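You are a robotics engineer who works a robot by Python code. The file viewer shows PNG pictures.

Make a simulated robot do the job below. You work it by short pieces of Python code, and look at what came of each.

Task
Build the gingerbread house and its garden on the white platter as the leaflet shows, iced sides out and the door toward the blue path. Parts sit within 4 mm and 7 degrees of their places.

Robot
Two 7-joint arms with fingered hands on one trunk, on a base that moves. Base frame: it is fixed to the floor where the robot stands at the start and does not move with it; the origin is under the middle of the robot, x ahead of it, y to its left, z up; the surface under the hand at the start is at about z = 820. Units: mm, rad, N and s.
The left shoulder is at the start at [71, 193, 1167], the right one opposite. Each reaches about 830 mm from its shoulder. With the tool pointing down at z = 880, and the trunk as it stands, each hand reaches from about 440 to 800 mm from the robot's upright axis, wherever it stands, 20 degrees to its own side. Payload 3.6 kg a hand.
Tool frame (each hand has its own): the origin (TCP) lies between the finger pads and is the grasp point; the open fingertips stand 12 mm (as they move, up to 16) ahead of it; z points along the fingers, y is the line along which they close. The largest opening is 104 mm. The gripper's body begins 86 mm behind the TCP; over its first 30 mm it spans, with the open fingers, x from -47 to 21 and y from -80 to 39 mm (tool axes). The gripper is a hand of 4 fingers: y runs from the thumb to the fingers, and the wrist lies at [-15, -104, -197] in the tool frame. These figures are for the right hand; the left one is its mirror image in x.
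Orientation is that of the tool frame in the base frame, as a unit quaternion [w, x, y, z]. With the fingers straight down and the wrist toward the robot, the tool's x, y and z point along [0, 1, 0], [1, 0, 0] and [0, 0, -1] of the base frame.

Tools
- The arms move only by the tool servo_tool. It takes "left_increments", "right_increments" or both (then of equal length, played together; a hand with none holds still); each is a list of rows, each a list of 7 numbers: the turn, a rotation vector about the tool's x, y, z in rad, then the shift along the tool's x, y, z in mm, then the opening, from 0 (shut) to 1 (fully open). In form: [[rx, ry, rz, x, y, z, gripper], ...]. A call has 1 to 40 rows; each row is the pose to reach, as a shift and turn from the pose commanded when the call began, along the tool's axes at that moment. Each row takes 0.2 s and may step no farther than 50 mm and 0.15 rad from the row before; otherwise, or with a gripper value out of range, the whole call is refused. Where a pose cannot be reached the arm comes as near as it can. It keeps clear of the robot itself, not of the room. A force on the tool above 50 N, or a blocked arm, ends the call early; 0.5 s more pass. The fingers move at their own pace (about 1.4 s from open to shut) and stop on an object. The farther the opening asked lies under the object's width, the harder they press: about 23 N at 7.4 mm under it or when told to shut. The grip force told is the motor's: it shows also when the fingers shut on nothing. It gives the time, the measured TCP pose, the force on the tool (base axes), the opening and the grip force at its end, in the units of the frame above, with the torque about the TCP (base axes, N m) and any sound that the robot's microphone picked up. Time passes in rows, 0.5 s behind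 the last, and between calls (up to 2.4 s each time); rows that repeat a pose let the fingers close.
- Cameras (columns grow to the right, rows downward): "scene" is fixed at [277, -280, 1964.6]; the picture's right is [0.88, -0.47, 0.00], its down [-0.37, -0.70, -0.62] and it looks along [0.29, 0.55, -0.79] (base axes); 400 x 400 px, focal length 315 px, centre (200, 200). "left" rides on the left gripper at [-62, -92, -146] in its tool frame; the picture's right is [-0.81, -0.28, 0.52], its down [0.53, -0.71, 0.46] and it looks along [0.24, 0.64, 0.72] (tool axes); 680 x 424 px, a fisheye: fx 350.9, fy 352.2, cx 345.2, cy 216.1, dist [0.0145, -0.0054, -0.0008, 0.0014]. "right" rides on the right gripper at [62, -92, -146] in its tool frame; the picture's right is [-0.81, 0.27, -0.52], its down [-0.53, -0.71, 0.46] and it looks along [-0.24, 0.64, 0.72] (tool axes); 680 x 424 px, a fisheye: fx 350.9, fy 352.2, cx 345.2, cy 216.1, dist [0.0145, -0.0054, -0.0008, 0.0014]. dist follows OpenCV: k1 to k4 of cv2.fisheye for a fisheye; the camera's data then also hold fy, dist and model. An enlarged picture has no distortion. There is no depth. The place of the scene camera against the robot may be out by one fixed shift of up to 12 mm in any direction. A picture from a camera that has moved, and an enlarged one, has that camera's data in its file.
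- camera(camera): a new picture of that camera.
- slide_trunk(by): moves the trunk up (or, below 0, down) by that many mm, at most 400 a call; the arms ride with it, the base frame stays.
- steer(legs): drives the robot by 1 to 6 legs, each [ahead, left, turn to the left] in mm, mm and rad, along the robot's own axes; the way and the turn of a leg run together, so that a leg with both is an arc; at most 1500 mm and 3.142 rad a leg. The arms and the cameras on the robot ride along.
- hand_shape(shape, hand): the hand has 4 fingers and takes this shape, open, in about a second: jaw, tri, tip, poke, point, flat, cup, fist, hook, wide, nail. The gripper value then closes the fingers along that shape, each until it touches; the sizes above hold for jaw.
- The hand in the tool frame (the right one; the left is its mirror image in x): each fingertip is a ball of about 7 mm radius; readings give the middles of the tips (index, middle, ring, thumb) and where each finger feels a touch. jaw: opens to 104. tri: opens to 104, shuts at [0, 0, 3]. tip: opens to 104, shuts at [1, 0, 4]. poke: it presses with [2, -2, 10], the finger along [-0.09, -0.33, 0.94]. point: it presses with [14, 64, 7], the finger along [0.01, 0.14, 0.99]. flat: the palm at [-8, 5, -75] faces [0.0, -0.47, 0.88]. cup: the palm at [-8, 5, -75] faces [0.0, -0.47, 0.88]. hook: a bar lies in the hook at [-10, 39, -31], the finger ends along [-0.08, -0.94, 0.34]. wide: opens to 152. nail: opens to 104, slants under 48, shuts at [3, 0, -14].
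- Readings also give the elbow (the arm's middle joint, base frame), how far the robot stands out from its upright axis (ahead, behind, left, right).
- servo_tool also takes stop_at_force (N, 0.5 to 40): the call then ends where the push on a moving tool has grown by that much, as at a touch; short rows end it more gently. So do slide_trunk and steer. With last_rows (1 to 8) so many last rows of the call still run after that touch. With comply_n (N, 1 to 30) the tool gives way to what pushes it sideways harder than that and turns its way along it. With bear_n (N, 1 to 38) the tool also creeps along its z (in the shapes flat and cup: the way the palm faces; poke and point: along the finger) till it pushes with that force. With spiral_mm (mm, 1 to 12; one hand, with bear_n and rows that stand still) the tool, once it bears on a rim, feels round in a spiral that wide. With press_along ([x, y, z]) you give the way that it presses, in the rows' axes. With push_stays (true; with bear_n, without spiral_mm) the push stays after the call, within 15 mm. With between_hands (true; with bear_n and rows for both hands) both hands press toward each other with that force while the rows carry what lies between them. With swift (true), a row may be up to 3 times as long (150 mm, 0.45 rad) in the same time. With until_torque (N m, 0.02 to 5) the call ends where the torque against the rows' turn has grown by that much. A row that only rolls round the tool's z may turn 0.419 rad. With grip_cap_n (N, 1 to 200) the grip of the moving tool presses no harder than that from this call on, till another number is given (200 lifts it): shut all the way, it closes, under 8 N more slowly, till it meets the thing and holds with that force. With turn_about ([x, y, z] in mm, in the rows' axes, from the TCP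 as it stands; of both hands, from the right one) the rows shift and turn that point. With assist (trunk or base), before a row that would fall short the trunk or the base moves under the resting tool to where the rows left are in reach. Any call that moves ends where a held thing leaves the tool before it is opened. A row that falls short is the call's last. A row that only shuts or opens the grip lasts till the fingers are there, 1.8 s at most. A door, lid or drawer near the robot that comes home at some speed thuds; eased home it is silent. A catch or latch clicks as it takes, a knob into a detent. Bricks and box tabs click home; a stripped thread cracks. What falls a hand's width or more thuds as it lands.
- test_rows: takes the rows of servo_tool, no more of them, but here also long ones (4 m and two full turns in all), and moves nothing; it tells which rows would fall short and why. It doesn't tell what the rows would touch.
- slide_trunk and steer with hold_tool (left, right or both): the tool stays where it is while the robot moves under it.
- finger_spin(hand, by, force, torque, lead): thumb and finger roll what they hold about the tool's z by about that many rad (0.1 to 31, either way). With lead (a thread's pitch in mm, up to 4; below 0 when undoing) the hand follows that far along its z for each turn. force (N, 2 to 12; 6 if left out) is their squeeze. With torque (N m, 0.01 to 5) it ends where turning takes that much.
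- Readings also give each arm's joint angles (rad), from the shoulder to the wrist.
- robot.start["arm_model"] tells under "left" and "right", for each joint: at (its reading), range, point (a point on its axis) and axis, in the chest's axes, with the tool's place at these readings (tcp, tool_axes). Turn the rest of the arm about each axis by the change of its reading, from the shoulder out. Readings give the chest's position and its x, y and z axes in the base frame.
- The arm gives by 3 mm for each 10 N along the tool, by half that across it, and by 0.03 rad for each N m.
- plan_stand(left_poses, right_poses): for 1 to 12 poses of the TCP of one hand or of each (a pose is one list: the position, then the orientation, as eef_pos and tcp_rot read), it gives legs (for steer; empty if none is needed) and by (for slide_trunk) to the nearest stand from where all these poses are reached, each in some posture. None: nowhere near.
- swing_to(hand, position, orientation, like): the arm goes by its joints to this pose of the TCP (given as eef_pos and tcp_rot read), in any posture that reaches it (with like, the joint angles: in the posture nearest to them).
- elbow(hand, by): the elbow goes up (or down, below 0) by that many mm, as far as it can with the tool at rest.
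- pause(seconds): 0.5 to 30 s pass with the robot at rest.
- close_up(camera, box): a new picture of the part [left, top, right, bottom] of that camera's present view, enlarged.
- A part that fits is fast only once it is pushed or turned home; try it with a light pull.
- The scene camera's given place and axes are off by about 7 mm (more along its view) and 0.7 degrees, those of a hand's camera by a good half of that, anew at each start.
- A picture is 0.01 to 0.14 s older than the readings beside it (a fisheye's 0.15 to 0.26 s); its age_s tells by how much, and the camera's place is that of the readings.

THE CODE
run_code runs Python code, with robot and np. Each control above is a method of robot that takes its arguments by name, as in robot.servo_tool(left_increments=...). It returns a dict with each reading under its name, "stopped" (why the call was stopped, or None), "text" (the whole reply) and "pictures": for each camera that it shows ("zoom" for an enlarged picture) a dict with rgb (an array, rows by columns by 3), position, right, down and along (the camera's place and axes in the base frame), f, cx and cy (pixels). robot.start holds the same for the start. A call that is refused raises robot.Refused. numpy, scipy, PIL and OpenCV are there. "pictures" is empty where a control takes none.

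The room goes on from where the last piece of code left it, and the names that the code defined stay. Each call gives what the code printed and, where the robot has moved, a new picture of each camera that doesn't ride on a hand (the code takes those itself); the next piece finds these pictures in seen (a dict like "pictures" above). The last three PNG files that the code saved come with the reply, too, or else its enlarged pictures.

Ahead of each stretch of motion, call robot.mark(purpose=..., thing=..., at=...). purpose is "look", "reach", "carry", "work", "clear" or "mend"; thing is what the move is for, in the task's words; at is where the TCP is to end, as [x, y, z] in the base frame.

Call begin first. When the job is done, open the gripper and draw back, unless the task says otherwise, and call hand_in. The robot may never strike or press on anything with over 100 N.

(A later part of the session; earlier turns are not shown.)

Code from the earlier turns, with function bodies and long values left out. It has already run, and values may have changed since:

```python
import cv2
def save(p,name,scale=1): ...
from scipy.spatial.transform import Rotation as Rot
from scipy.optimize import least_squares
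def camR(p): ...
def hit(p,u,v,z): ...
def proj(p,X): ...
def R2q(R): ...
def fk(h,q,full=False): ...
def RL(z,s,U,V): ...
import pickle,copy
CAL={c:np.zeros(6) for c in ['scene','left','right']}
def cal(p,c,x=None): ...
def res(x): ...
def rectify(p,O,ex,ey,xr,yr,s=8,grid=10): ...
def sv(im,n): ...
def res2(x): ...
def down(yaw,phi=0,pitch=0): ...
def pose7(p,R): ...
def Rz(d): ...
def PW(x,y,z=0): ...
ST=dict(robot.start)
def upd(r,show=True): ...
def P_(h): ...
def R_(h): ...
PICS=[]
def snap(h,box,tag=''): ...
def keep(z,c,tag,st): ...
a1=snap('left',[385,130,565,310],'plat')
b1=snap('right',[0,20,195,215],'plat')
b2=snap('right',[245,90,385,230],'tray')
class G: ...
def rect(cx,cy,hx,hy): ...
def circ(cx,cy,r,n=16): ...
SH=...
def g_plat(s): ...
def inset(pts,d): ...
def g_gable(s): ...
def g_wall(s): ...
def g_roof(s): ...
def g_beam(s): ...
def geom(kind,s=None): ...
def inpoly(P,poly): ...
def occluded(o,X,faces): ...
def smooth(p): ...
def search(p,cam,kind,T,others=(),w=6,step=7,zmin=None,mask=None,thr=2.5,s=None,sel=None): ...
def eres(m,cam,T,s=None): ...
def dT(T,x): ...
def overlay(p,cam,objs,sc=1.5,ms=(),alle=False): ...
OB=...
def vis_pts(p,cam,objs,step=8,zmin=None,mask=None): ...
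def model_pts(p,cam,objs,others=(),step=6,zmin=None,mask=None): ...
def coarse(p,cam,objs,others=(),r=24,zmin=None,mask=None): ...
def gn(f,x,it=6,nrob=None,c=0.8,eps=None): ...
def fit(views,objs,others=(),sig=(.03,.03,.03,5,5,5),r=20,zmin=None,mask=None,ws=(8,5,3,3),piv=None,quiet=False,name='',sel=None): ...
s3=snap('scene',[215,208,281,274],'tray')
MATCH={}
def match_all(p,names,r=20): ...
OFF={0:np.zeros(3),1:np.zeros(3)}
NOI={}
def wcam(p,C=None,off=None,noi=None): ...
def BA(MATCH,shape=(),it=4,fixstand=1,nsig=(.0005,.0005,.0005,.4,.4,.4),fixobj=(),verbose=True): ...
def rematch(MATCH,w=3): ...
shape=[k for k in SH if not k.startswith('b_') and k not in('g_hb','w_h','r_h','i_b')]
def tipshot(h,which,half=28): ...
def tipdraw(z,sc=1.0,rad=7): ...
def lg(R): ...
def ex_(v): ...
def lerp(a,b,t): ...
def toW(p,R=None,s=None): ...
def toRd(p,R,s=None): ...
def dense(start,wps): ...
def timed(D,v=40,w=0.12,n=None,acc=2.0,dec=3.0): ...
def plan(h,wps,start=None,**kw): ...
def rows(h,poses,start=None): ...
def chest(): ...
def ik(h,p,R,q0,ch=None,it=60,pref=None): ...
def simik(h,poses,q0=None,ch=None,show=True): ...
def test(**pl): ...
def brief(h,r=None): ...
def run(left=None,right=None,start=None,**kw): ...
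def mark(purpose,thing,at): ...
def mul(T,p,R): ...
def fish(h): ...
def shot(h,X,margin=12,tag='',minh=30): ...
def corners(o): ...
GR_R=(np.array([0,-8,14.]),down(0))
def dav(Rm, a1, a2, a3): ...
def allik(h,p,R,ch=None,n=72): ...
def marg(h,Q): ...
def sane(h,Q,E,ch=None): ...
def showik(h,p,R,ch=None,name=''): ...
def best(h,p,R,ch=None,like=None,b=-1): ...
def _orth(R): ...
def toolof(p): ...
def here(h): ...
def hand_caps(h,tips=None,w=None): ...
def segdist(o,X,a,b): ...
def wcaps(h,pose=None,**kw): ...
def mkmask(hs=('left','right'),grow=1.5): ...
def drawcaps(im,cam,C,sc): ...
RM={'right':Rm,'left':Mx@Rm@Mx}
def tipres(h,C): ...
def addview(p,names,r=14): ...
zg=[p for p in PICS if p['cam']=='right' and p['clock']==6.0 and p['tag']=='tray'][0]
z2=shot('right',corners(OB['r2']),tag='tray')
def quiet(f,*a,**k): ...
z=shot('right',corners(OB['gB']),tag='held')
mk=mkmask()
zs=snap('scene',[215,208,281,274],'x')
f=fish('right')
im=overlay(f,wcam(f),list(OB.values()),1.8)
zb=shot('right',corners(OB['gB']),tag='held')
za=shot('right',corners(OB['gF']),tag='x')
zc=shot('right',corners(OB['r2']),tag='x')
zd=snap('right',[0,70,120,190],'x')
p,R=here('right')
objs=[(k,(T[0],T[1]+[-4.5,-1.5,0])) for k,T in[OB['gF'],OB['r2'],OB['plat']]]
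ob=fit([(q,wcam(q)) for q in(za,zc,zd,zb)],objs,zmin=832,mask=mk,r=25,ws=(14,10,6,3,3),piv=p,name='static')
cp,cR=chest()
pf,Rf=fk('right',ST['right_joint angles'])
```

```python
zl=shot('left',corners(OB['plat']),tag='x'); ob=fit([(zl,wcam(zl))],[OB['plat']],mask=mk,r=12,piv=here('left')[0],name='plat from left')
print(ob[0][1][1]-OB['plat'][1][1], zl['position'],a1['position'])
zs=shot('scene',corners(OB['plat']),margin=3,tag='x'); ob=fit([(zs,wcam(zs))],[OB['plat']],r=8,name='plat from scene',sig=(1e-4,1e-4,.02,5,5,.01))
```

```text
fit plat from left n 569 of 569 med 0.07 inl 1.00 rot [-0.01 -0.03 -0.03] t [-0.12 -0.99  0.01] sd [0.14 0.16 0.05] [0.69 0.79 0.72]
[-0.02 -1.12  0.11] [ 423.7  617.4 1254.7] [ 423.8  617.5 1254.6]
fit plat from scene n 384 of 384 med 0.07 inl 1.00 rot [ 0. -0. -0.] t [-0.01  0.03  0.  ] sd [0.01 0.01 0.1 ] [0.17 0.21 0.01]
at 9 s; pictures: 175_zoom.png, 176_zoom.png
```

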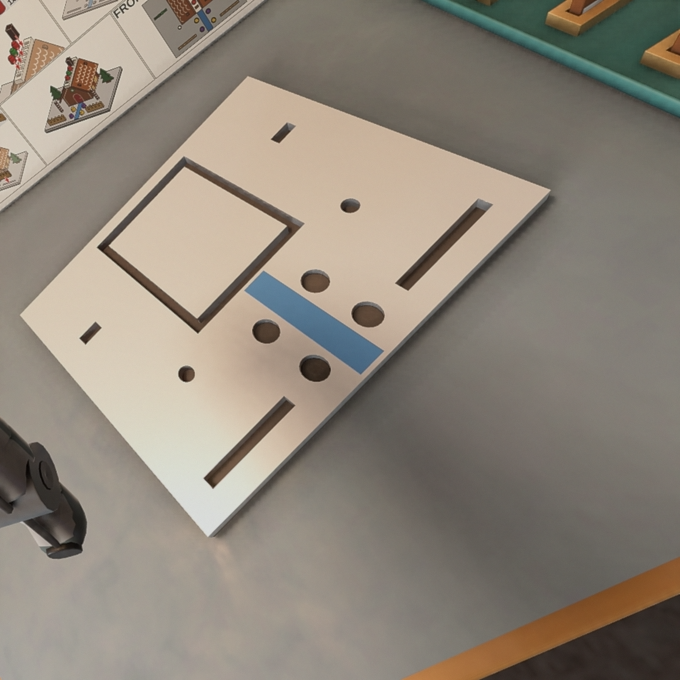

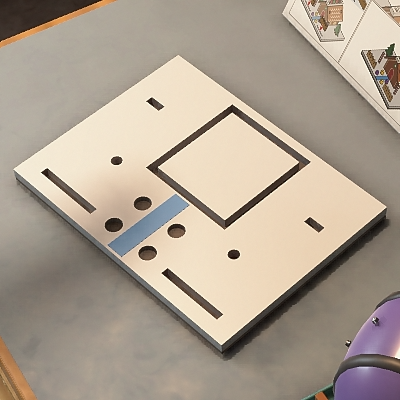

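```python
def regcam(views,objs,piv,**kw):
    """returns a function that corrects the cameras of these views so that the fixed objs fit"""
    ob=fit(views,objs,piv=piv,**kw); x=fit.x.copy(); Rr=ex_(x[:3])
    def fixp(p,R=None):
        q=Rr.T@(np.array(p)-piv-x[3:])+piv; return q if R is None else (q,Rr.T@R)
    def fixc(cam):
        q=dict(cam); q['position']=fixp(cam['position'])
        for k in('right','down','along'): q[k]=Rr.T@cam[k]
        return q
    return fixp,fixc
p,R=here('right')
fixp,fixc=regcam([(q,wcam(q)) for q in(za,zc,zd)],[OB['gF'],OB['r2'],OB['plat']],p,zmin=832,mask=mk,r=45,ws=(20,14,10,6,3,3),name='static')
for dx in(0,2,3.5):
    ob=fit([(zb,fixc(wcam(zb)))],[('gable',(OB['gB'][1][0],OB['gB'][1][1]+[dx,0,0]))],zmin=836,mask=mk,r=0,ws=(14,10,6,3,3),sig=(.05,.05,.05,5,5,5),quiet=True)
    print(fit.q,ob[0][1][1]-OB['gB'][1][1],Rot.from_matrix(ob[0][1][0]).as_euler('xyz',degrees=True))
zs=snap('scene',[236,212,276,252],'x')
m2=lambda cam,X,uv: X[:,1]>205
ob2=fit([(zs,wcam(zs))],[OB['gB']],zmin=836,mask=m2,r=0,ws=(10,6,4,3),name='scene gB',sig=(.001,.05,.001,5,.5,.1))
sv(overlay(zs,wcam(zs),[OB['gB'],OB['gF'],OB['r2']],2.5),'a.png'); sv(overlay(zb,fixc(wcam(zb)),ob+[OB['gF']]),'b.png')
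zt=tipshot('right',[3],45); zt['tcp'],zt['Rt']=toolof(zt); sv(tipdraw(zt,1.3),'c.png')
```

```text
fit static n 533 of 645 med 0.72 inl 0.59 rot [0.02 0.09 0.19] t [-4.27 -1.54  1.55] sd [0.07 0.06 0.03] [0.04 0.07 0.14]
0.445859872611465 [4.74 0.4  0.3 ] [-0.3  -4.12  7.59]
0.8333333333333334 [ 2.53 -0.2  -1.53] [0.08 1.89 3.27]
0.8364779874213837 [ 2.61 -0.19 -1.6 ] [0.1  1.84 3.33]
fit scene gB n 105 of 110 med 0.17 inl 0.95 rot [ 0.    2.05 -0.  ] t [2.04 0.09 0.  ] sd [0.06 0.39 0.06] [0.2  0.24 0.1 ]
at 9 s; pictures: a.png, b.png, c.png
```

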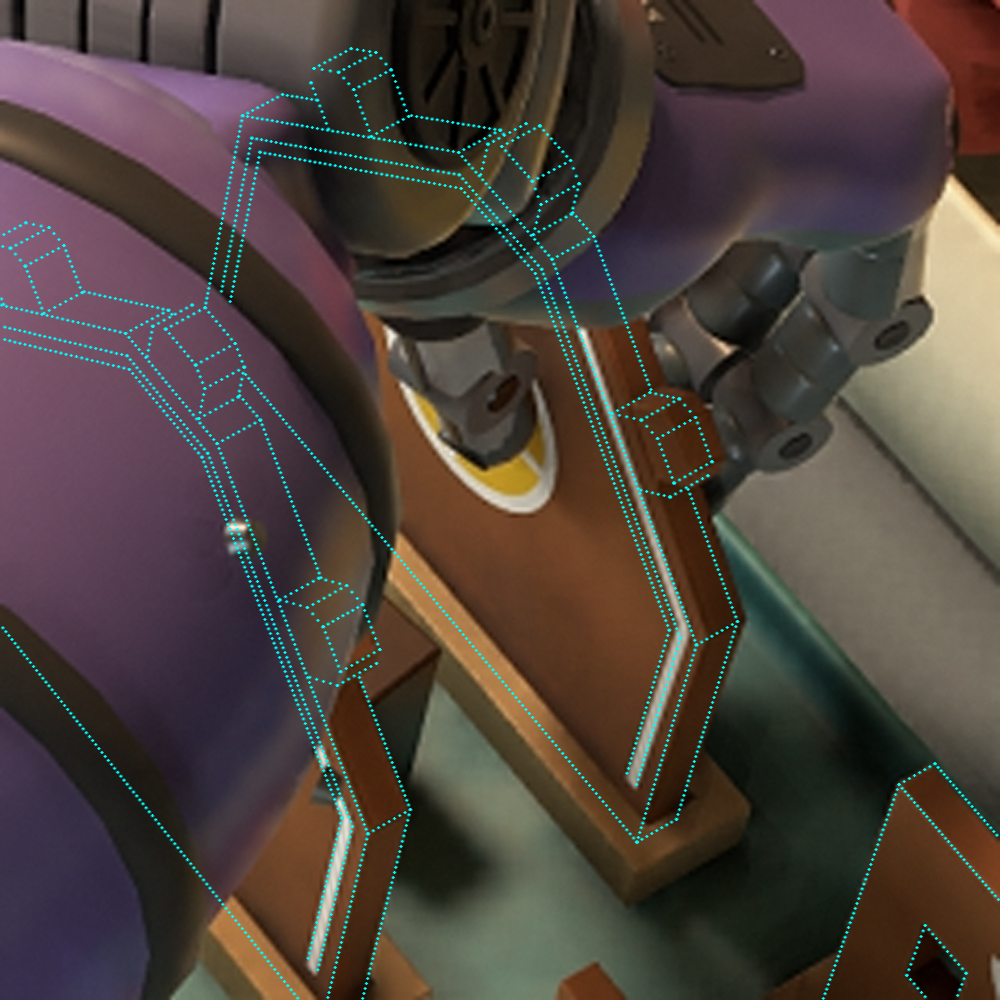

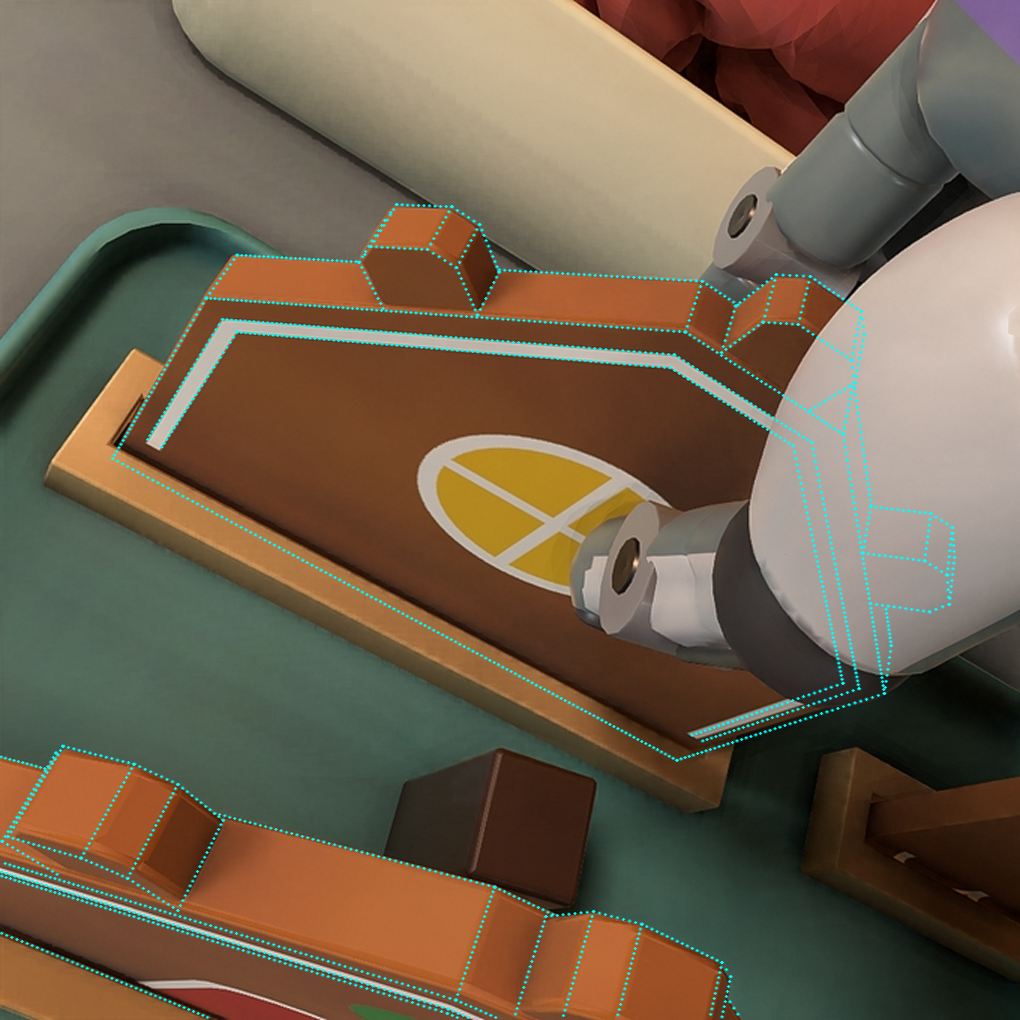

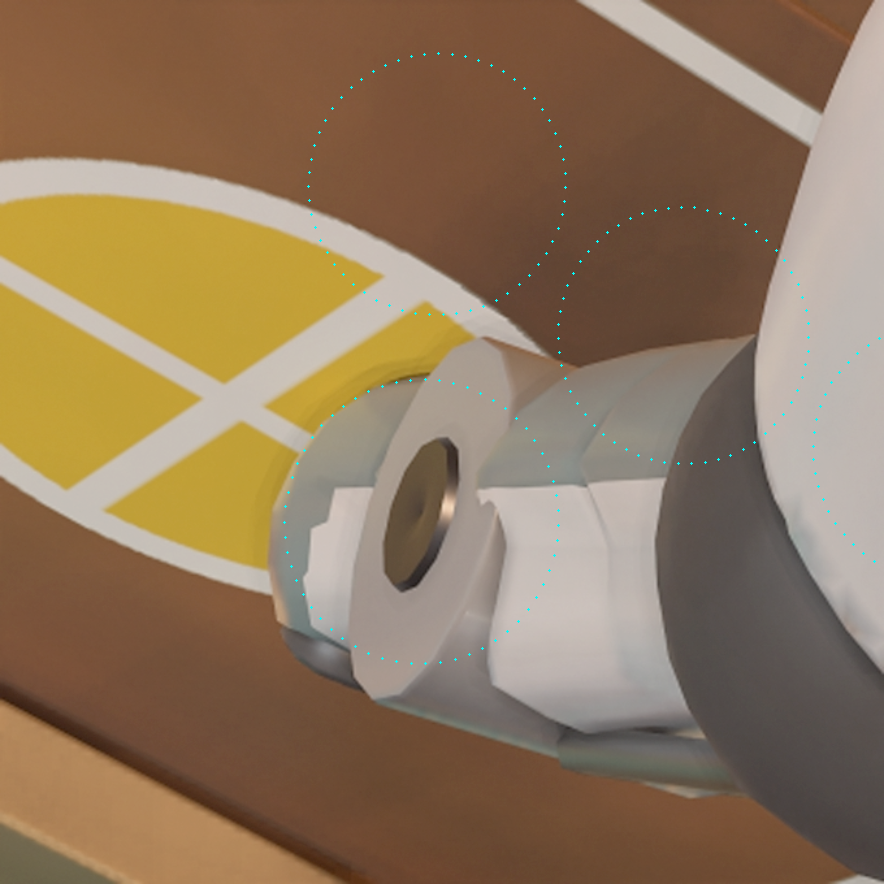

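```python
for q,ns in[(zg,['gB','gF']),(z2,['r2']),(b2,['gF','gB']),(b1,['plat']),(a1,['plat']),(PICS[4],['gF','gB'])]:
    ob=fit([(q,wcam(q))],[OB[n] for n in ns],zmin=832,mask=q.get('mask'),r=30,piv=np.array(q['position']),name='%s %s'%(q['cam'],q['clock']))
print(NOI.keys(),CAL)
print(za['clock'],za['stand'],za['position'],wcam(za)['position'],zg['position'],wcam(zg)['position'])
```

```text
fit right 6.0 n 678 of 732 med 0.68 inl 0.65 rot [-0.1  -0.75  0.11] t [-1.71  0.24 -0.87] sd [0.08 0.08 0.04] [0.27 0.27 0.18]
fit right 6.0 n 207 of 213 med 0.34 inl 0.88 rot [ 0.   -0.59 -0.15] t [ 0.13 -2.22 -4.5 ] sd [0.31 0.23 0.14] [1.23 0.85 2.45]
fit right 3.5 n 828 of 830 med 0.22 inl 0.93 rot [ 0.03 -0.01  0.07] t [-0.   -0.65 -0.04] sd [0.06 0.07 0.05] [0.37 0.55 0.54]
fit right 3.5 n 619 of 619 med 0.05 inl 1.00 rot [-0.01 -0.01 -0.03] t [-0.38 -0.03  0.21] sd [0.07 0.08 0.05] [0.62 0.46 0.81]
fit left 3.5 n 629 of 630 med 0.10 inl 1.00 rot [ 0.01 -0.02  0.  ] t [-0.01 -0.15 -0.29] sd [0.08 0.1  0.03] [0.63 0.65 0.62]
fit right 0.0 n 642 of 645 med 0.22 inl 0.95 rot [ 0.07  0.08 -0.01] t [ 0.18 -0.46  0.38] sd [0.09 0.09 0.08] [0.65 0.91 1.02]
dict_keys([('left', 0.0), ('right', 0.0), ('left', 3.5), ('right', 3.5), ('right', 6.0)]) {'scene': array([ 0.  , -0.  , -0.  ,  9.08,  7.67, -0.81]), 'left': array([ 0.  ,  0.  ,  0.  ,  2.53, -1.44, -2.35]), 'right': array([ 0.  ,  0.01,  0.  ,  0.23, -0.39,  9.38])}
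9.1 1 [ 713.9  280.1 1042.8] [ 720.43  278.26 1036.31] [ 711.7  284.8 1113.5] [ 718.17  282.85 1107.05]
at 9 s; pictures: none, as the robot has not moved
```

```python
def cal(p,c,x=None):
    x=CAL[c] if x is None else x
    R=camR(p); q=dict(p); R2=R@Rot.from_rotvec(x[:3]).as_matrix()
    q['position']=np.array(p['position'])+R@x[3:6]; q['right'],q['down'],q['along']=R2.T
    if len(x)>6:
        q['f']=p['f']*(1+x[6])
        if 'fy' in p: q['fy']=p['fy']*(1+x[6])
    return q
for c in CAL: CAL[c]=np.r_[CAL[c][:6],0]
src=open('lib3.py').read().replace("[.007,.007,.007,8,8,10]","[.007,.007,.007,8,8,10,FS]").replace("[.005,.005,.005,2.5,2.5,6]","[.005,.005,.005,2.5,2.5,4,FS]").replace("np.eye(6)[j])-r)/1e-4 for j in range(6)","np.eye(7)[j])-r)/1e-4 for j in range(7)")
src=src.replace("w=1/(1+(r/0.7)**2)/1.5**2","sg_=max(1,p['f']/np.linalg.norm(OB[n_][1][1]-p['position'])*0.35); w=1/(1+(r/0.7/sg_)**2)/(1.5*sg_)**2").replace("r=rf(x,it_); I=","p,n_=it_[:2]; r=rf(x,it_); I=")
src=src.replace("else: add(('o',n),np.zeros(6),[.05,.05,.1,50,50,50])","else: e_=Rot.from_matrix(OB[n][1][0]).as_euler('xyz'); add(('o',n),np.zeros(6),[.001,.002,.1,50,50,50],[-e_[0],-e_[1],0,0,0,0])")
open('lib3.py','w').write(src); exec(src)
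def addm(p,names,camfix):
    cam=camfix(wcam(p)); p['mask']=mk; out=[]
    for n in names:
        fit([(p,cam)],[OB[n]],zmin=832,r=0,ws=(6,4,3),sig=(.005,.005,.005,1,1,1),quiet=True,mask=mk)
        if fit.MS and len(fit.MS[0][0]['ei'])>25: out.append((n,fit.MS[0][0]))
    MATCH[[i for i,q in enumerate(PICS) if q is p][0]]=out
addm(za,['gF'],fixc); addm(zc,['r2'],fixc); addm(zd,['plat'],fixc); addm(zl,['plat'],lambda c:c)
bak=copy.deepcopy((CAL,OB,SH,NOI,OFF))
for FS in(1e-5,0.02):
    print('FS',FS)
    quiet(BA,MATCH,shape,it=4,nsig=(.003,.003,.003,3,3,3)); rematch(MATCH,3); BA(MATCH,shape,it=4,nsig=(.003,.003,.003,3,3,3)); print({c:CAL[c][6]*100 for c in CAL})
```

```text
FS 1e-05
scene [ 0.07 -0.07  0.02] [ 4.42  7.   -0.37  0.  ] sd [0.06 0.11 0.13] [2.91 1.93 2.73 0.  ]
left [0.15 0.11 0.09] [ 2.67 -2.11 -4.38 -0.  ] sd [0.12 0.12 0.14] [0.89 0.83 2.44 0.  ]
right [0.09 0.37 0.21] [-0.36 -0.62  5.49 -0.  ] sd [0.11 0.11 0.13] [0.65 0.65 2.33 0.  ]
('left', 0.0) [ 0.04  0.03 -0.02] [-0.32  0.56 -0.52]
('st', 0) [-0.54 -3.22] 0.13064257862298168
gF [741.92 228.91 887.13] [-0.01 -0.05  3.67] [2.01 1.49 2.04]
gB [806.75 233.03 887.52] [-0.    0.02  3.6 ] [2.05 1.53 2.04]
w1 [611.44 220.51 884.15] [0.   0.03 3.68] [1.94 1.48 2.05]
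w2 [676.67 224.74 884.46] [-0.01  0.02  3.65] [1.97 1.48 2.04]
r1 [753.53  47.86 905.21] [ 0.01 -0.07  3.63] [2.13 1.63 2.03]
r2 [819.02  52.14 905.13] [-0.04 -0.02  3.47] [2.17 1.66 2.03]
plat [674.55 597.85 836.04] [ 0.    0.   17.74] [2.09 1.48 2.08]
('right', 0.0) [ 0.09  0.04 -0.04] [1.31 0.62 0.83]
('left', 3.5) [-0.03 -0.04  0.04] [-0.41  1.13 -1.5 ]
('st', 1) [0. 0.] -3.824122303673491e-09
('right', 3.5) [0.02 0.09 0.02] [-0.08  0.19  0.39]
('right', 6.0) [-0.02 -0.05  0.05] [ 0.94  0.79 -0.66]
('right', 9.1) [-0.06  0.08  0.04] [-0.29 -2.54  2.82]
('left', 9.1) [-0.03 -0.02  0.01] [-1.27  1.51 -0.79]
{'p_back': 75.65, 'p_front': -166.36, 'p_hw': 161.33, 'p_gx': 60.49, 'p_gy': 56.45, 'p_gw': 4.43, 'p_tx': 5.04, 'p_ty': 122.99, 'p_thy': 10.51, 'p_cx': -80.65, 'p_cy': 90.73, 'p_cr': 6.39, 'p_dx1': -100.83, 'p_dx2': -141.13, 'p_dy': 26.22, 'p_dr': 9.54, 'p_fx': -144.14, 'p_fy': 95.76, 'p_fhy': 40.74, 'p_b0': -67.39, 'p_b1': -163.27, 'p_bw': 11.11, 't': 4.11, 'g_hw': 60.08, 'g_rise': 48.07, 'g_tw': 12.02, 'tab_w': 6.74, 'tab_h': 11.23, 'tab_c': 2.82, 'tab_s': 33.95, 'tab_t': 3.76, 'i_w': 55.56, 'i_e': -2.86, 'i_t': 42.45, 'i_tw': 10.06, 'i_h': 1.25, 'w_hl': 55.31, 'wi_y': 24.94, 'wi_z': -28.39, 'wi_hy': 12.16, 'wi_hz': 12.11, 'r_hl': 78.4, 'r_t': 3.52, 'r_hy': 60.41, 'r_hz': 31.64, 'r_a': 4.93, 'r_b': 7.85}
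med [0.15, 0.21, 0.18, 0.13, 0.1, 0.18, 0.09, 0.14, 0.14, 0.14, 0.1, 0.09, 0.22, 0.22, 0.14, 0.09, 0.15, 0.17, 0.19, 0.14, 0.13, 0.16, 0.2, 0.12, 0.07, 0.39, 0.41, 0.18, 0.2, 0.11, 0.11, 0.07, 0.23, 0.22, 0.19, 0.18, 0.21, 0.07, 0.06, 0.28, 0.36, 0.31, 0.09, 0.1, 0.16, 0.83, 0.71, 0.59, 0.77, 0.73, 0.88, 0.28, 0.06]
{'scene': np.float64(2.7008136762928423e-06), 'left': np.float64(-7.714291217901235e-06), 'right': np.float64(-7.960934265429381e-07)}
FS 0.02
scene [ 0.09 -0.11  0.02] [ 4.8   7.14 -4.17  0.  ] sd [0.06 0.11 0.13] [2.95 1.98 5.2  0.  ]
left [0.13 0.13 0.1 ] [ 2.63 -2.2  -3.94 -0.  ] sd [0.12 0.12 0.14] [0.89 0.83 2.47 0.  ]
right [0.03 0.35 0.19] [-0.38 -0.85  4.97 -0.  ] sd [0.11 0.11 0.13] [0.66 0.65 2.35 0.  ]
('left', 0.0) [ 0.04  0.04 -0.02] [-0.28  0.61 -0.37]
('st', 0) [-0.17 -2.77] 0.13119710445981211
gF [741.09 229.3  887.93] [-0.02 -0.02  3.67] [2.01 1.49 2.05]
gB [805.74 233.39 888.32] [-0.02  0.07  3.56] [2.06 1.53 2.05]
w1 [610.88 220.9  885.02] [0.01 0.03 3.68] [1.95 1.49 2.05]
w2 [675.93 225.08 885.34] [0.   0.01 3.66] [1.98 1.48 2.05]
r1 [752.72  48.57 905.94] [ 0.02 -0.06  3.64] [2.13 1.63 2.03]
r2 [818.07  52.82 905.84] [-0.01 -0.07  3.5 ] [2.18 1.66 2.04]
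plat [673.74 597.46 837.08] [ 0.    0.   17.73] [2.1  1.48 2.09]
('right', 0.0) [ 0.11  0.04 -0.03] [1.18 0.53 0.92]
('left', 3.5) [-0.04 -0.04  0.04] [-0.19  0.92 -1.42]
('st', 1) [-0.  0.] -3.909290888416821e-09
('right', 3.5) [0.03 0.09 0.03] [-0.12 -0.01  0.67]
('right', 6.0) [-0.12  0.    0.01] [ 0.55  0.55 -0.98]
('right', 9.1) [-0.02  0.02  0.04] [-0.4  -2.24  2.4 ]
('left', 9.1) [-0.03 -0.02  0.01] [-1.08  1.29 -0.7 ]
{'p_back': 75.45, 'p_front': -165.9, 'p_hw': 160.99, 'p_gx': 60.32, 'p_gy': 56.33, 'p_gw': 4.42, 'p_tx': 5.03, 'p_ty': 122.72, 'p_thy': 10.49, 'p_cx': -80.43, 'p_cy': 90.54, 'p_cr': 6.37, 'p_dx1': -100.56, 'p_dx2': -140.74, 'p_dy': 26.16, 'p_dr': 9.51, 'p_fx': -143.74, 'p_fy': 95.56, 'p_fhy': 40.65, 'p_b0': -67.21, 'p_b1': -162.82, 'p_bw': 11.09, 't': 4.08, 'g_hw': 59.98, 'g_rise': 47.96, 'g_tw': 12.05, 'tab_w': 6.76, 'tab_h': 11.21, 'tab_c': 2.81, 'tab_s': 33.88, 'tab_t': 3.74, 'i_w': 55.47, 'i_e': -2.86, 'i_t': 42.37, 'i_tw': 10.03, 'i_h': 1.25, 'w_hl': 55.1, 'wi_y': 24.89, 'wi_z': -28.38, 'wi_hy': 12.14, 'wi_hz': 12.1, 'r_hl': 78.25, 'r_t': 3.51, 'r_hy': 60.31, 'r_hz': 31.59, 'r_a': 4.91, 'r_b': 7.82}
med [0.16, 0.22, 0.13, 0.11, 0.12, 0.21, 0.08, 0.14, 0.14, 0.13, 0.1, 0.1, 0.23, 0.25, 0.12, 0.08, 0.14, 0.17, 0.19, 0.16, 0.15, 0.16, 0.18, 0.12, 0.06, 0.38, 0.41, 0.18, 0.19, 0.1, 0.09, 0.08, 0.25, 0.21, 0.16, 0.15, 0.19, 0.06, 0.06, 0.28, 0.29, 0.27, 0.07, 0.1, 0.16, 0.89, 0.74, 0.74, 0.83, 0.77, 0.85, 0.27, 0.06]
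{'scene': np.float64(0.4533781090207715), 'left': np.float64(-0.19373199736212263), 'right': np.float64(-0.04061349185033011)}
at 9 s; pictures: none, as the robot has not moved
```

```python
CAL,OB,SH,NOI,OFF=copy.deepcopy(bak); FS=1e-5
quiet(BA,MATCH,shape,it=5,nsig=(.001,.001,.001,1,1,1)); print(CAL,OB['plat'][1][1],OB['gB'][1][1])
p,R=here('right')
mark('carry','back gable',p+[-2.5,0,20])
pl=plan('right',[(p+[-2.5,0,5],R,0,3),(p+[-2.5,0,20],R,0)],v=5,acc=1,dec=1)
r=run(right=pl,stop_at_force=8); print(ST['right_fingertips'])
mk=mkmask(); p,R=here('right')
za=shot('right',corners(OB['gF']),tag='x'); zc=shot('right',corners(OB['r2']),tag='x')
fixp,fixc=regcam([(q,wcam(q)) for q in(za,zc)],[OB['gF'],OB['r2']],p,zmin=836,mask=mk,r=45,ws=(20,14,10,6,3,3),name='static')
T0=(R@GR_R[1].T,p+R@np.array([6.7,-3,13.3]))
zb=shot('right',corners(('gable',T0)),tag='held'); ob=fit([(zb,wcam(zb))],[('gable',T0)],mask=mk,r=25,ws=(14,10,6,3,3),name='held',sel=lambda e:e[:,2].max()>-55)
print('in tool',(ob[0][1][1]-p)@R,np.degrees(lg(R.T@ob[0][1][0]@GR_R[1])))
sv(overlay(zb,wcam(zb),ob),'a.png')
```

```text
{'scene': array([ 0.  , -0.  ,  0.  ,  4.58,  7.55,  0.76,  0.  ]), 'left': array([ 0.  ,  0.  ,  0.  ,  2.49, -1.73, -3.79, -0.  ]), 'right': array([ 0.  ,  0.01,  0.  , -0.35, -0.73,  7.25, -0.  ])} [675.46 597.16 835.01] [807.25 232.31 886.49]
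t 10.7 rows 6 stopped: None right_touch: [[2.0, 3.4, 3.8], [-8.7, -0.2, 3.6], [-24.7, -6.7, -2.6], [0.2, -6.3, 3.4]] | right joints allow a turn about the tool's z of: [0.698, -0.349]
right pos [807.94 224.12 916.58] F [-0.1, 0.2, 0.4] T [0.0, 0.01, -0.01] w 0.7 gf 22.6 q [ 1.89  0.24 -1.37  0.86 -2.18  1.03 -2.49] elb [453.6, 61.2, 1116.9]
   off target [ 0.53  0.06 -0.4 ] [ 0.08 -0.05 -0.21]
[[1.5, 7.3, 4.0], [-10.8, 4.1, 3.4], [-27.0, -0.5, -1.4], [0.8, -11.1, 2.0]]
fit static n 555 of 621 med 0.75 inl 0.65 rot [ 0.18  0.02 -0.18] t [-1.95 -0.68  1.23] sd [0.07 0.07 0.02] [0.04 0.08 0.17]
fit held n 58 of 351 med 1.05 inl 0.48 rot [ 1.14 -0.69  0.42] t [-0.62  1.36 -2.43] sd [0.23 0.56 0.47] [0.57 0.14 1.53]
in tool [ 8.1  -3.53 15.73] [-0.77  1.09 -0.41]
at 11 s; pictures: scene, a.png
```

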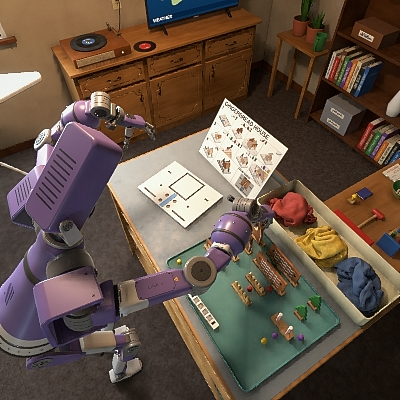

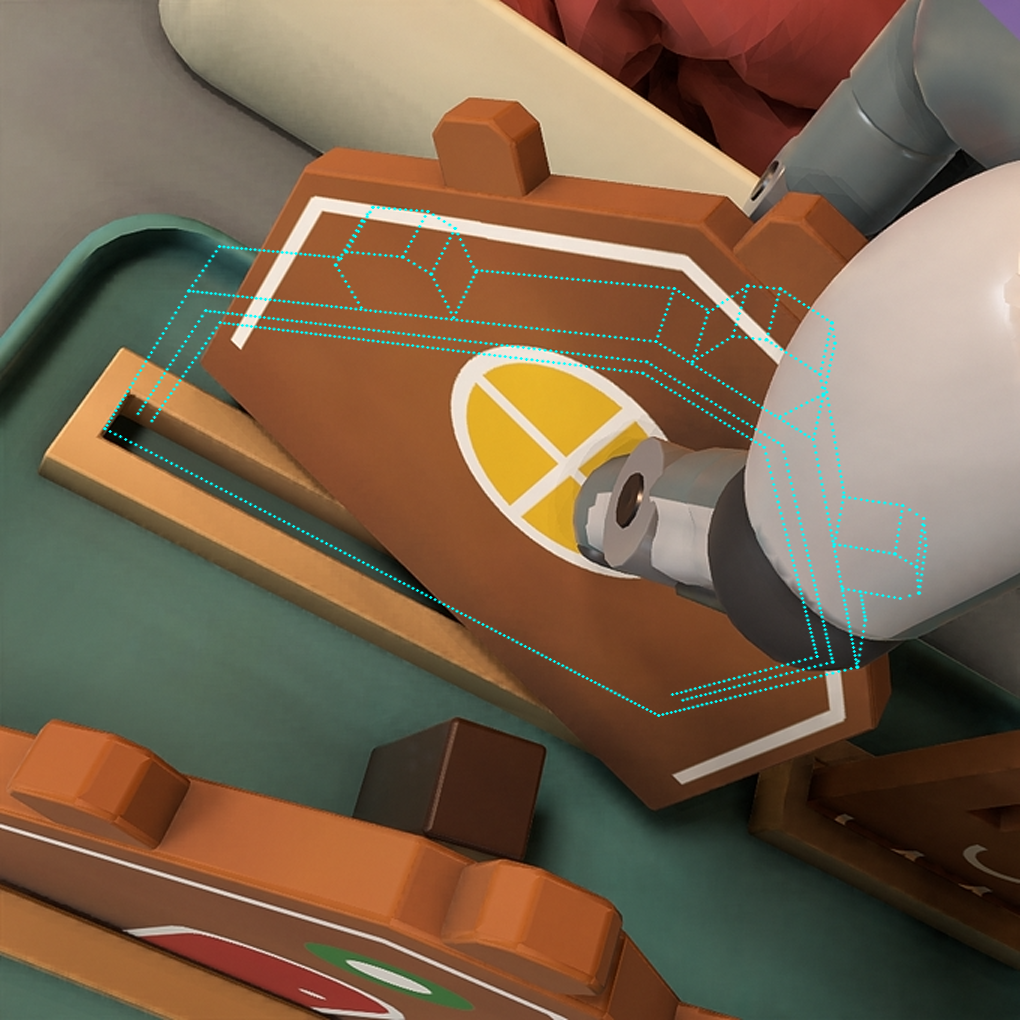

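```python
def pnp(cam,X,uv,T0):
    X=np.array(X,float);uv=np.array(uv,float)
    o=least_squares(lambda x:(proj(cam,X@dT(T0,x)[0].T+dT(T0,x)[1])-uv).ravel(),np.zeros(6)); print('pnp rms',np.sqrt(np.mean(o.fun**2))); return dT(T0,o.x)
t=SH['t']; iw,ie,it_,itw=SH['i_w'],SH['i_e'],SH['i_t'],SH['i_tw']
T1=pnp(wcam(zb),[(-t,iw,ie),(-t,itw,it_),(-t,-iw,ie),(-t,60.2,0),(-t,iw,-48),(-t,-iw,-48)],np.array([(314,204),(685,261),(838,714),(302,171),(237,344),(677,779)])/1.5,(Rz(-20)@T0[0],T0[1]))
ob=fit([(zb,wcam(zb))],[('gable',T1)],mask=mk,r=0,ws=(8,6,3,3),name='held',sel=lambda e:e[:,2].max()>-55); Tg=ob[0][1]
print('in tool',(Tg[1]-p)@R,np.degrees(lg(R.T@Tg[0]@GR_R[1])), 'world',Tg[1],Rot.from_matrix(Tg[0]).as_euler('xyz',degrees=True))
O=Tg[1]-Tg[0][:,0]*t
sv(rectify(wcam(zb),O,-Tg[0][:,1],Tg[0][:,2],(-70,70),(-75,65),s=7),'a.png')
for U,V in[(457,718),(546,745),(522,858),(425,830)]: print('chimney',hit(fixc(wcam(zb)),U/1.5,V/1.5,858))
print('gable bottom ends',[fixp(Tg[0]@np.array([0,y,-62])+Tg[1]) for y in(-60,-30,60)])
```

```text
pnp rms 1.1205770074257029
fit held n 359 of 367 med 0.27 inl 0.88 rot [-0.32 -1.08  0.08] t [-0.08 -0.03  0.77] sd [0.08 0.14 0.08] [0.1  0.06 0.18]
in tool [ 6.29  2.73 10.66] [ 4.2  -2.75 18.47] world [810.26 230.55 905.9 ] [ -3.48   3.62 -14.87]
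chimney [780.35 218.56 858.  ]
chimney [783.94 202.05 858.  ]
chimney [766.91 198.64 858.  ]
chimney [763.54 215.67 858.  ]
gable bottom ends [array([792.51, 170.4 , 846.7 ]), array([799.99, 199.39, 844.8 ]), array([822.44, 286.36, 839.09])]
at 11 s; pictures: a.png
```

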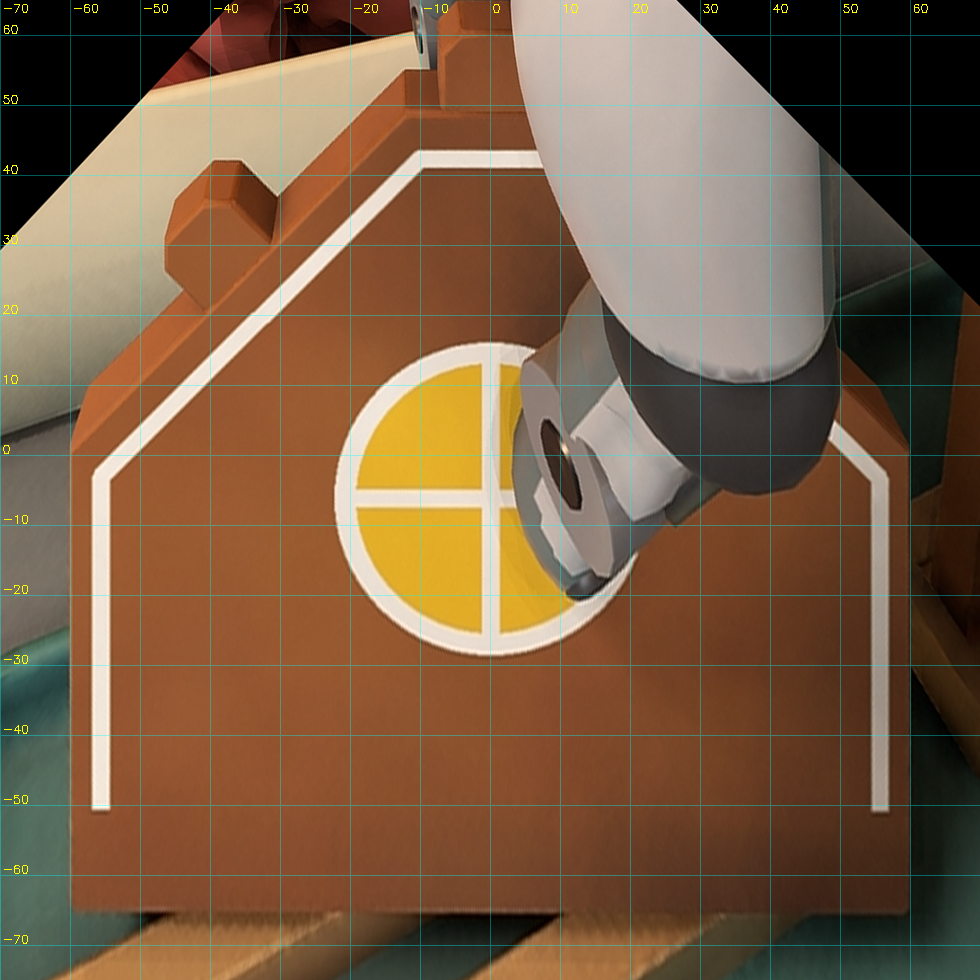

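```python
SH.update(g_hb=65.2,i_b=-50.6)
HELD={}
def sethold(h,name,kind,T):
    p,R=here(h); HELD[h]=(name,kind,(R.T@T[0],R.T@(T[1]-p)))
def heldT(h,pose=None):
    p,R=here(h) if pose is None else pose[:2]; Ro,to=HELD[h][2]; return (R@Ro,R@to+p)
def toolfor(h,T):
    Ro,to=HELD[h][2]; R=T[0]@Ro.T; return T[1]-R@to,R
sethold('right','gB','gable',Tg)
mark('reach','back gable (hand-over to the left hand)',[540,360,1020])
r=upd(robot.hand_shape(shape='tri',hand='left')); print(ST['left_fingertips'],ST['left_gripper_width'],r['stopped'],ST['right_fingertips'])
f=fish('left'); save(f,'a.png',1.5)
```

```text
[[-8.0, 57.6, 3.5], [8.5, 58.9, 4.1], [25.5, -8.2, -50.7], [0.1, -58.6, 2.7]] 102.0 None [[6.0, 6.7, 4.4], [-10.5, 4.3, 3.1], [-28.5, 0.9, -0.5], [0.8, -11.1, 2.0]]
at 12 s; pictures: scene, a.png
```

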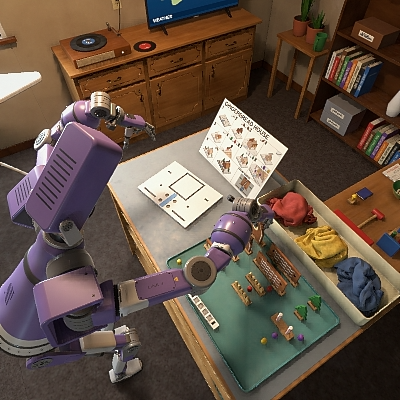

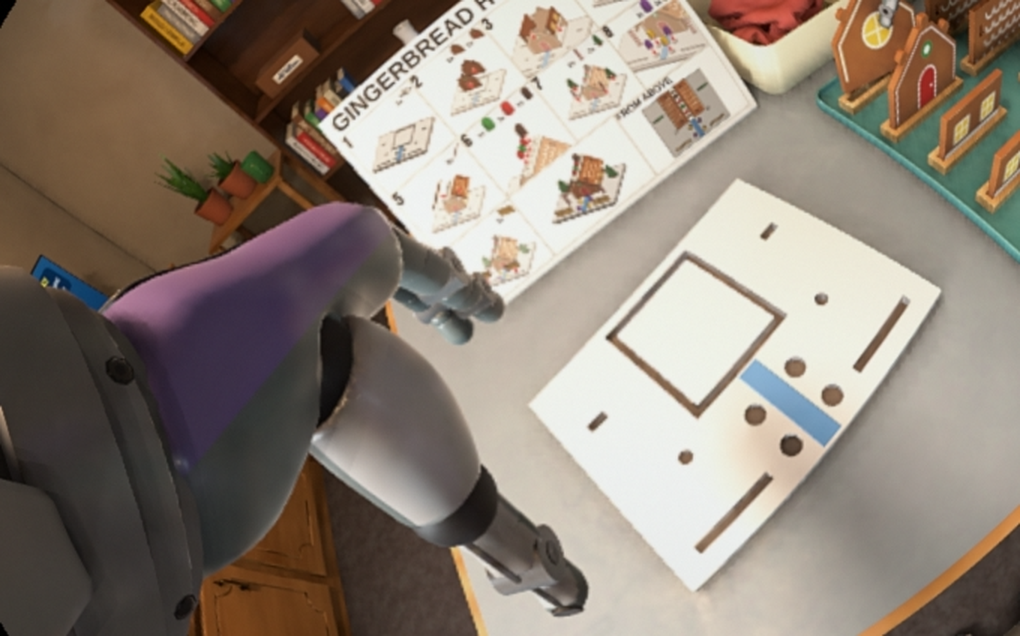

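```python
src=open('lib6.py').read()
src=src.replace("def hand_caps(h,tips=None,w=None):","def hand_caps(h,tips=None,w=None,shape=None):").replace("    C=[]\n    for i,kx","""    shape=shape or ST[h+'_shape']
    if w is not None and shape in('tri','tip','nail'):
        tips[0,0]=8.2*s; tips[1,0]=-8.4*s; tips[2]=[-25.5*s,-8.2,-50.7]
        if shape!='tri': tips[0,0]=1*s; tips[1]=[-9*s,-8,-50]
    C=[]\n    for i,kx""")
src=src.replace("        b=np.sqrt(","        if t[2]<-35: C+=[(K,np.array([t[0]-3*s,30,-40.]),10.5),(np.array([t[0]-3*s,30,-40.]),np.array([t[0],6,-36.]),9.5),(np.array([t[0],6,-36.]),t,8)]; continue\n        b=np.sqrt(")
src+=r'''
def capcap(A,B):
    best=(1e9,)
    for i,(a,b,r) in enumerate(A):
        for j,(c,d,q) in enumerate(B):
            x=segdist(a,b[None],c,d)[0]-r-q
            if x<best[0]: best=(round(float(x),1),i,j)
    return best
def cloud(o,step=4):
    k,(R,t)=o; g=geom(k); P=[]
    for e in g.E: P.append(e[0]+np.linspace(0,1,max(2,int(np.linalg.norm(e[1]-e[0])/step)))[:,None]*(e[1]-e[0]))
    for f in g.F:
        f=np.array(f,float); n=np.sum(np.cross(f-f[0],np.roll(f,-1,0)-f[0]),0); i=np.argmax(np.abs(n))
        if abs(n[i])<0.99*np.linalg.norm(n): continue
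        ax=[a for a in range(3) if a!=i]; lo,hi=f[:,ax].min(0),f[:,ax].max(0); U=np.stack(np.meshgrid(np.arange(lo[0],hi[0],step),np.arange(lo[1],hi[1],step)),-1).reshape(-1,2)
        U=U[inpoly(U,f[:,ax])]; Q=np.full((len(U),3),f[0,i]); Q[:,ax]=U; P.append(Q)
    return np.vstack(P)@R.T+t
def capcloud(A,X,skip=()):
    best=(1e9,)
    for i,(a,b,r) in enumerate(A):
        if i in skip: continue
        t=np.clip((X-a)@(b-a)/((b-a)@(b-a)),0,1); d=np.linalg.norm(X-a-t[:,None]*(b-a),axis=1); j=d.argmin()
        if d[j]-r<best[0]: best=(round(float(d[j]-r),1),i,X[j].round().tolist())
    return best
def refit_held(h,cams=None,r=25,sel=None,ws=(12,8,5,3,3),show='a.png',sig=(.05,.05,.08,5,5,5),T0=None,others=(),extra=None):
    name,kind,_=HELD[h]; T0=heldT(h) if T0 is None else T0; mk=mkmask(); vs=[]
    for c in(cams or [h]):
        z=shot(c,corners((kind,T0)),tag='held',margin=14 if c!='scene' else 4,minh=20); vs.append((z,wcam(z)))
    ob=fit(vs,[(kind,T0)],mask=mk,r=r,ws=ws,name='held '+name,sel=sel,sig=sig,others=others); T=ob[0][1]; sethold(h,name,kind,T)
    print('   in tool',HELD[h][2][1],'world',T[1],Rot.from_matrix(T[0]).as_euler('xyz',degrees=True))
    if show: sv(np.hstack([cv2.resize(overlay(z,c,ob+list(extra or []),1.4*680/z['rgb'].shape[0]),(952,952)) for z,c in vs]),show)
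    return T
'''
open('lib6.py','w').write(src); exec(src)
p,R=here('right'); T0=heldT('right'); T0=(Rz(9)@T0[0],T0[1]+[-1,0,0])
Tg=refit_held('right',T0=T0,r=40,ws=(25,16,10,6,3,3))
```

```text
fit held gB n 391 of 449 med 0.47 inl 0.77 rot [ 3.37  1.83 -1.47] t [ 1.3   1.8  -2.58] sd [0.08 0.11 0.11] [0.15 0.06 0.27]
   in tool [ 8.07  3.15 13.24] world [810.47 232.35 903.67] [-0.33  5.85 -7.07]
at 12 s; pictures: a.png
```

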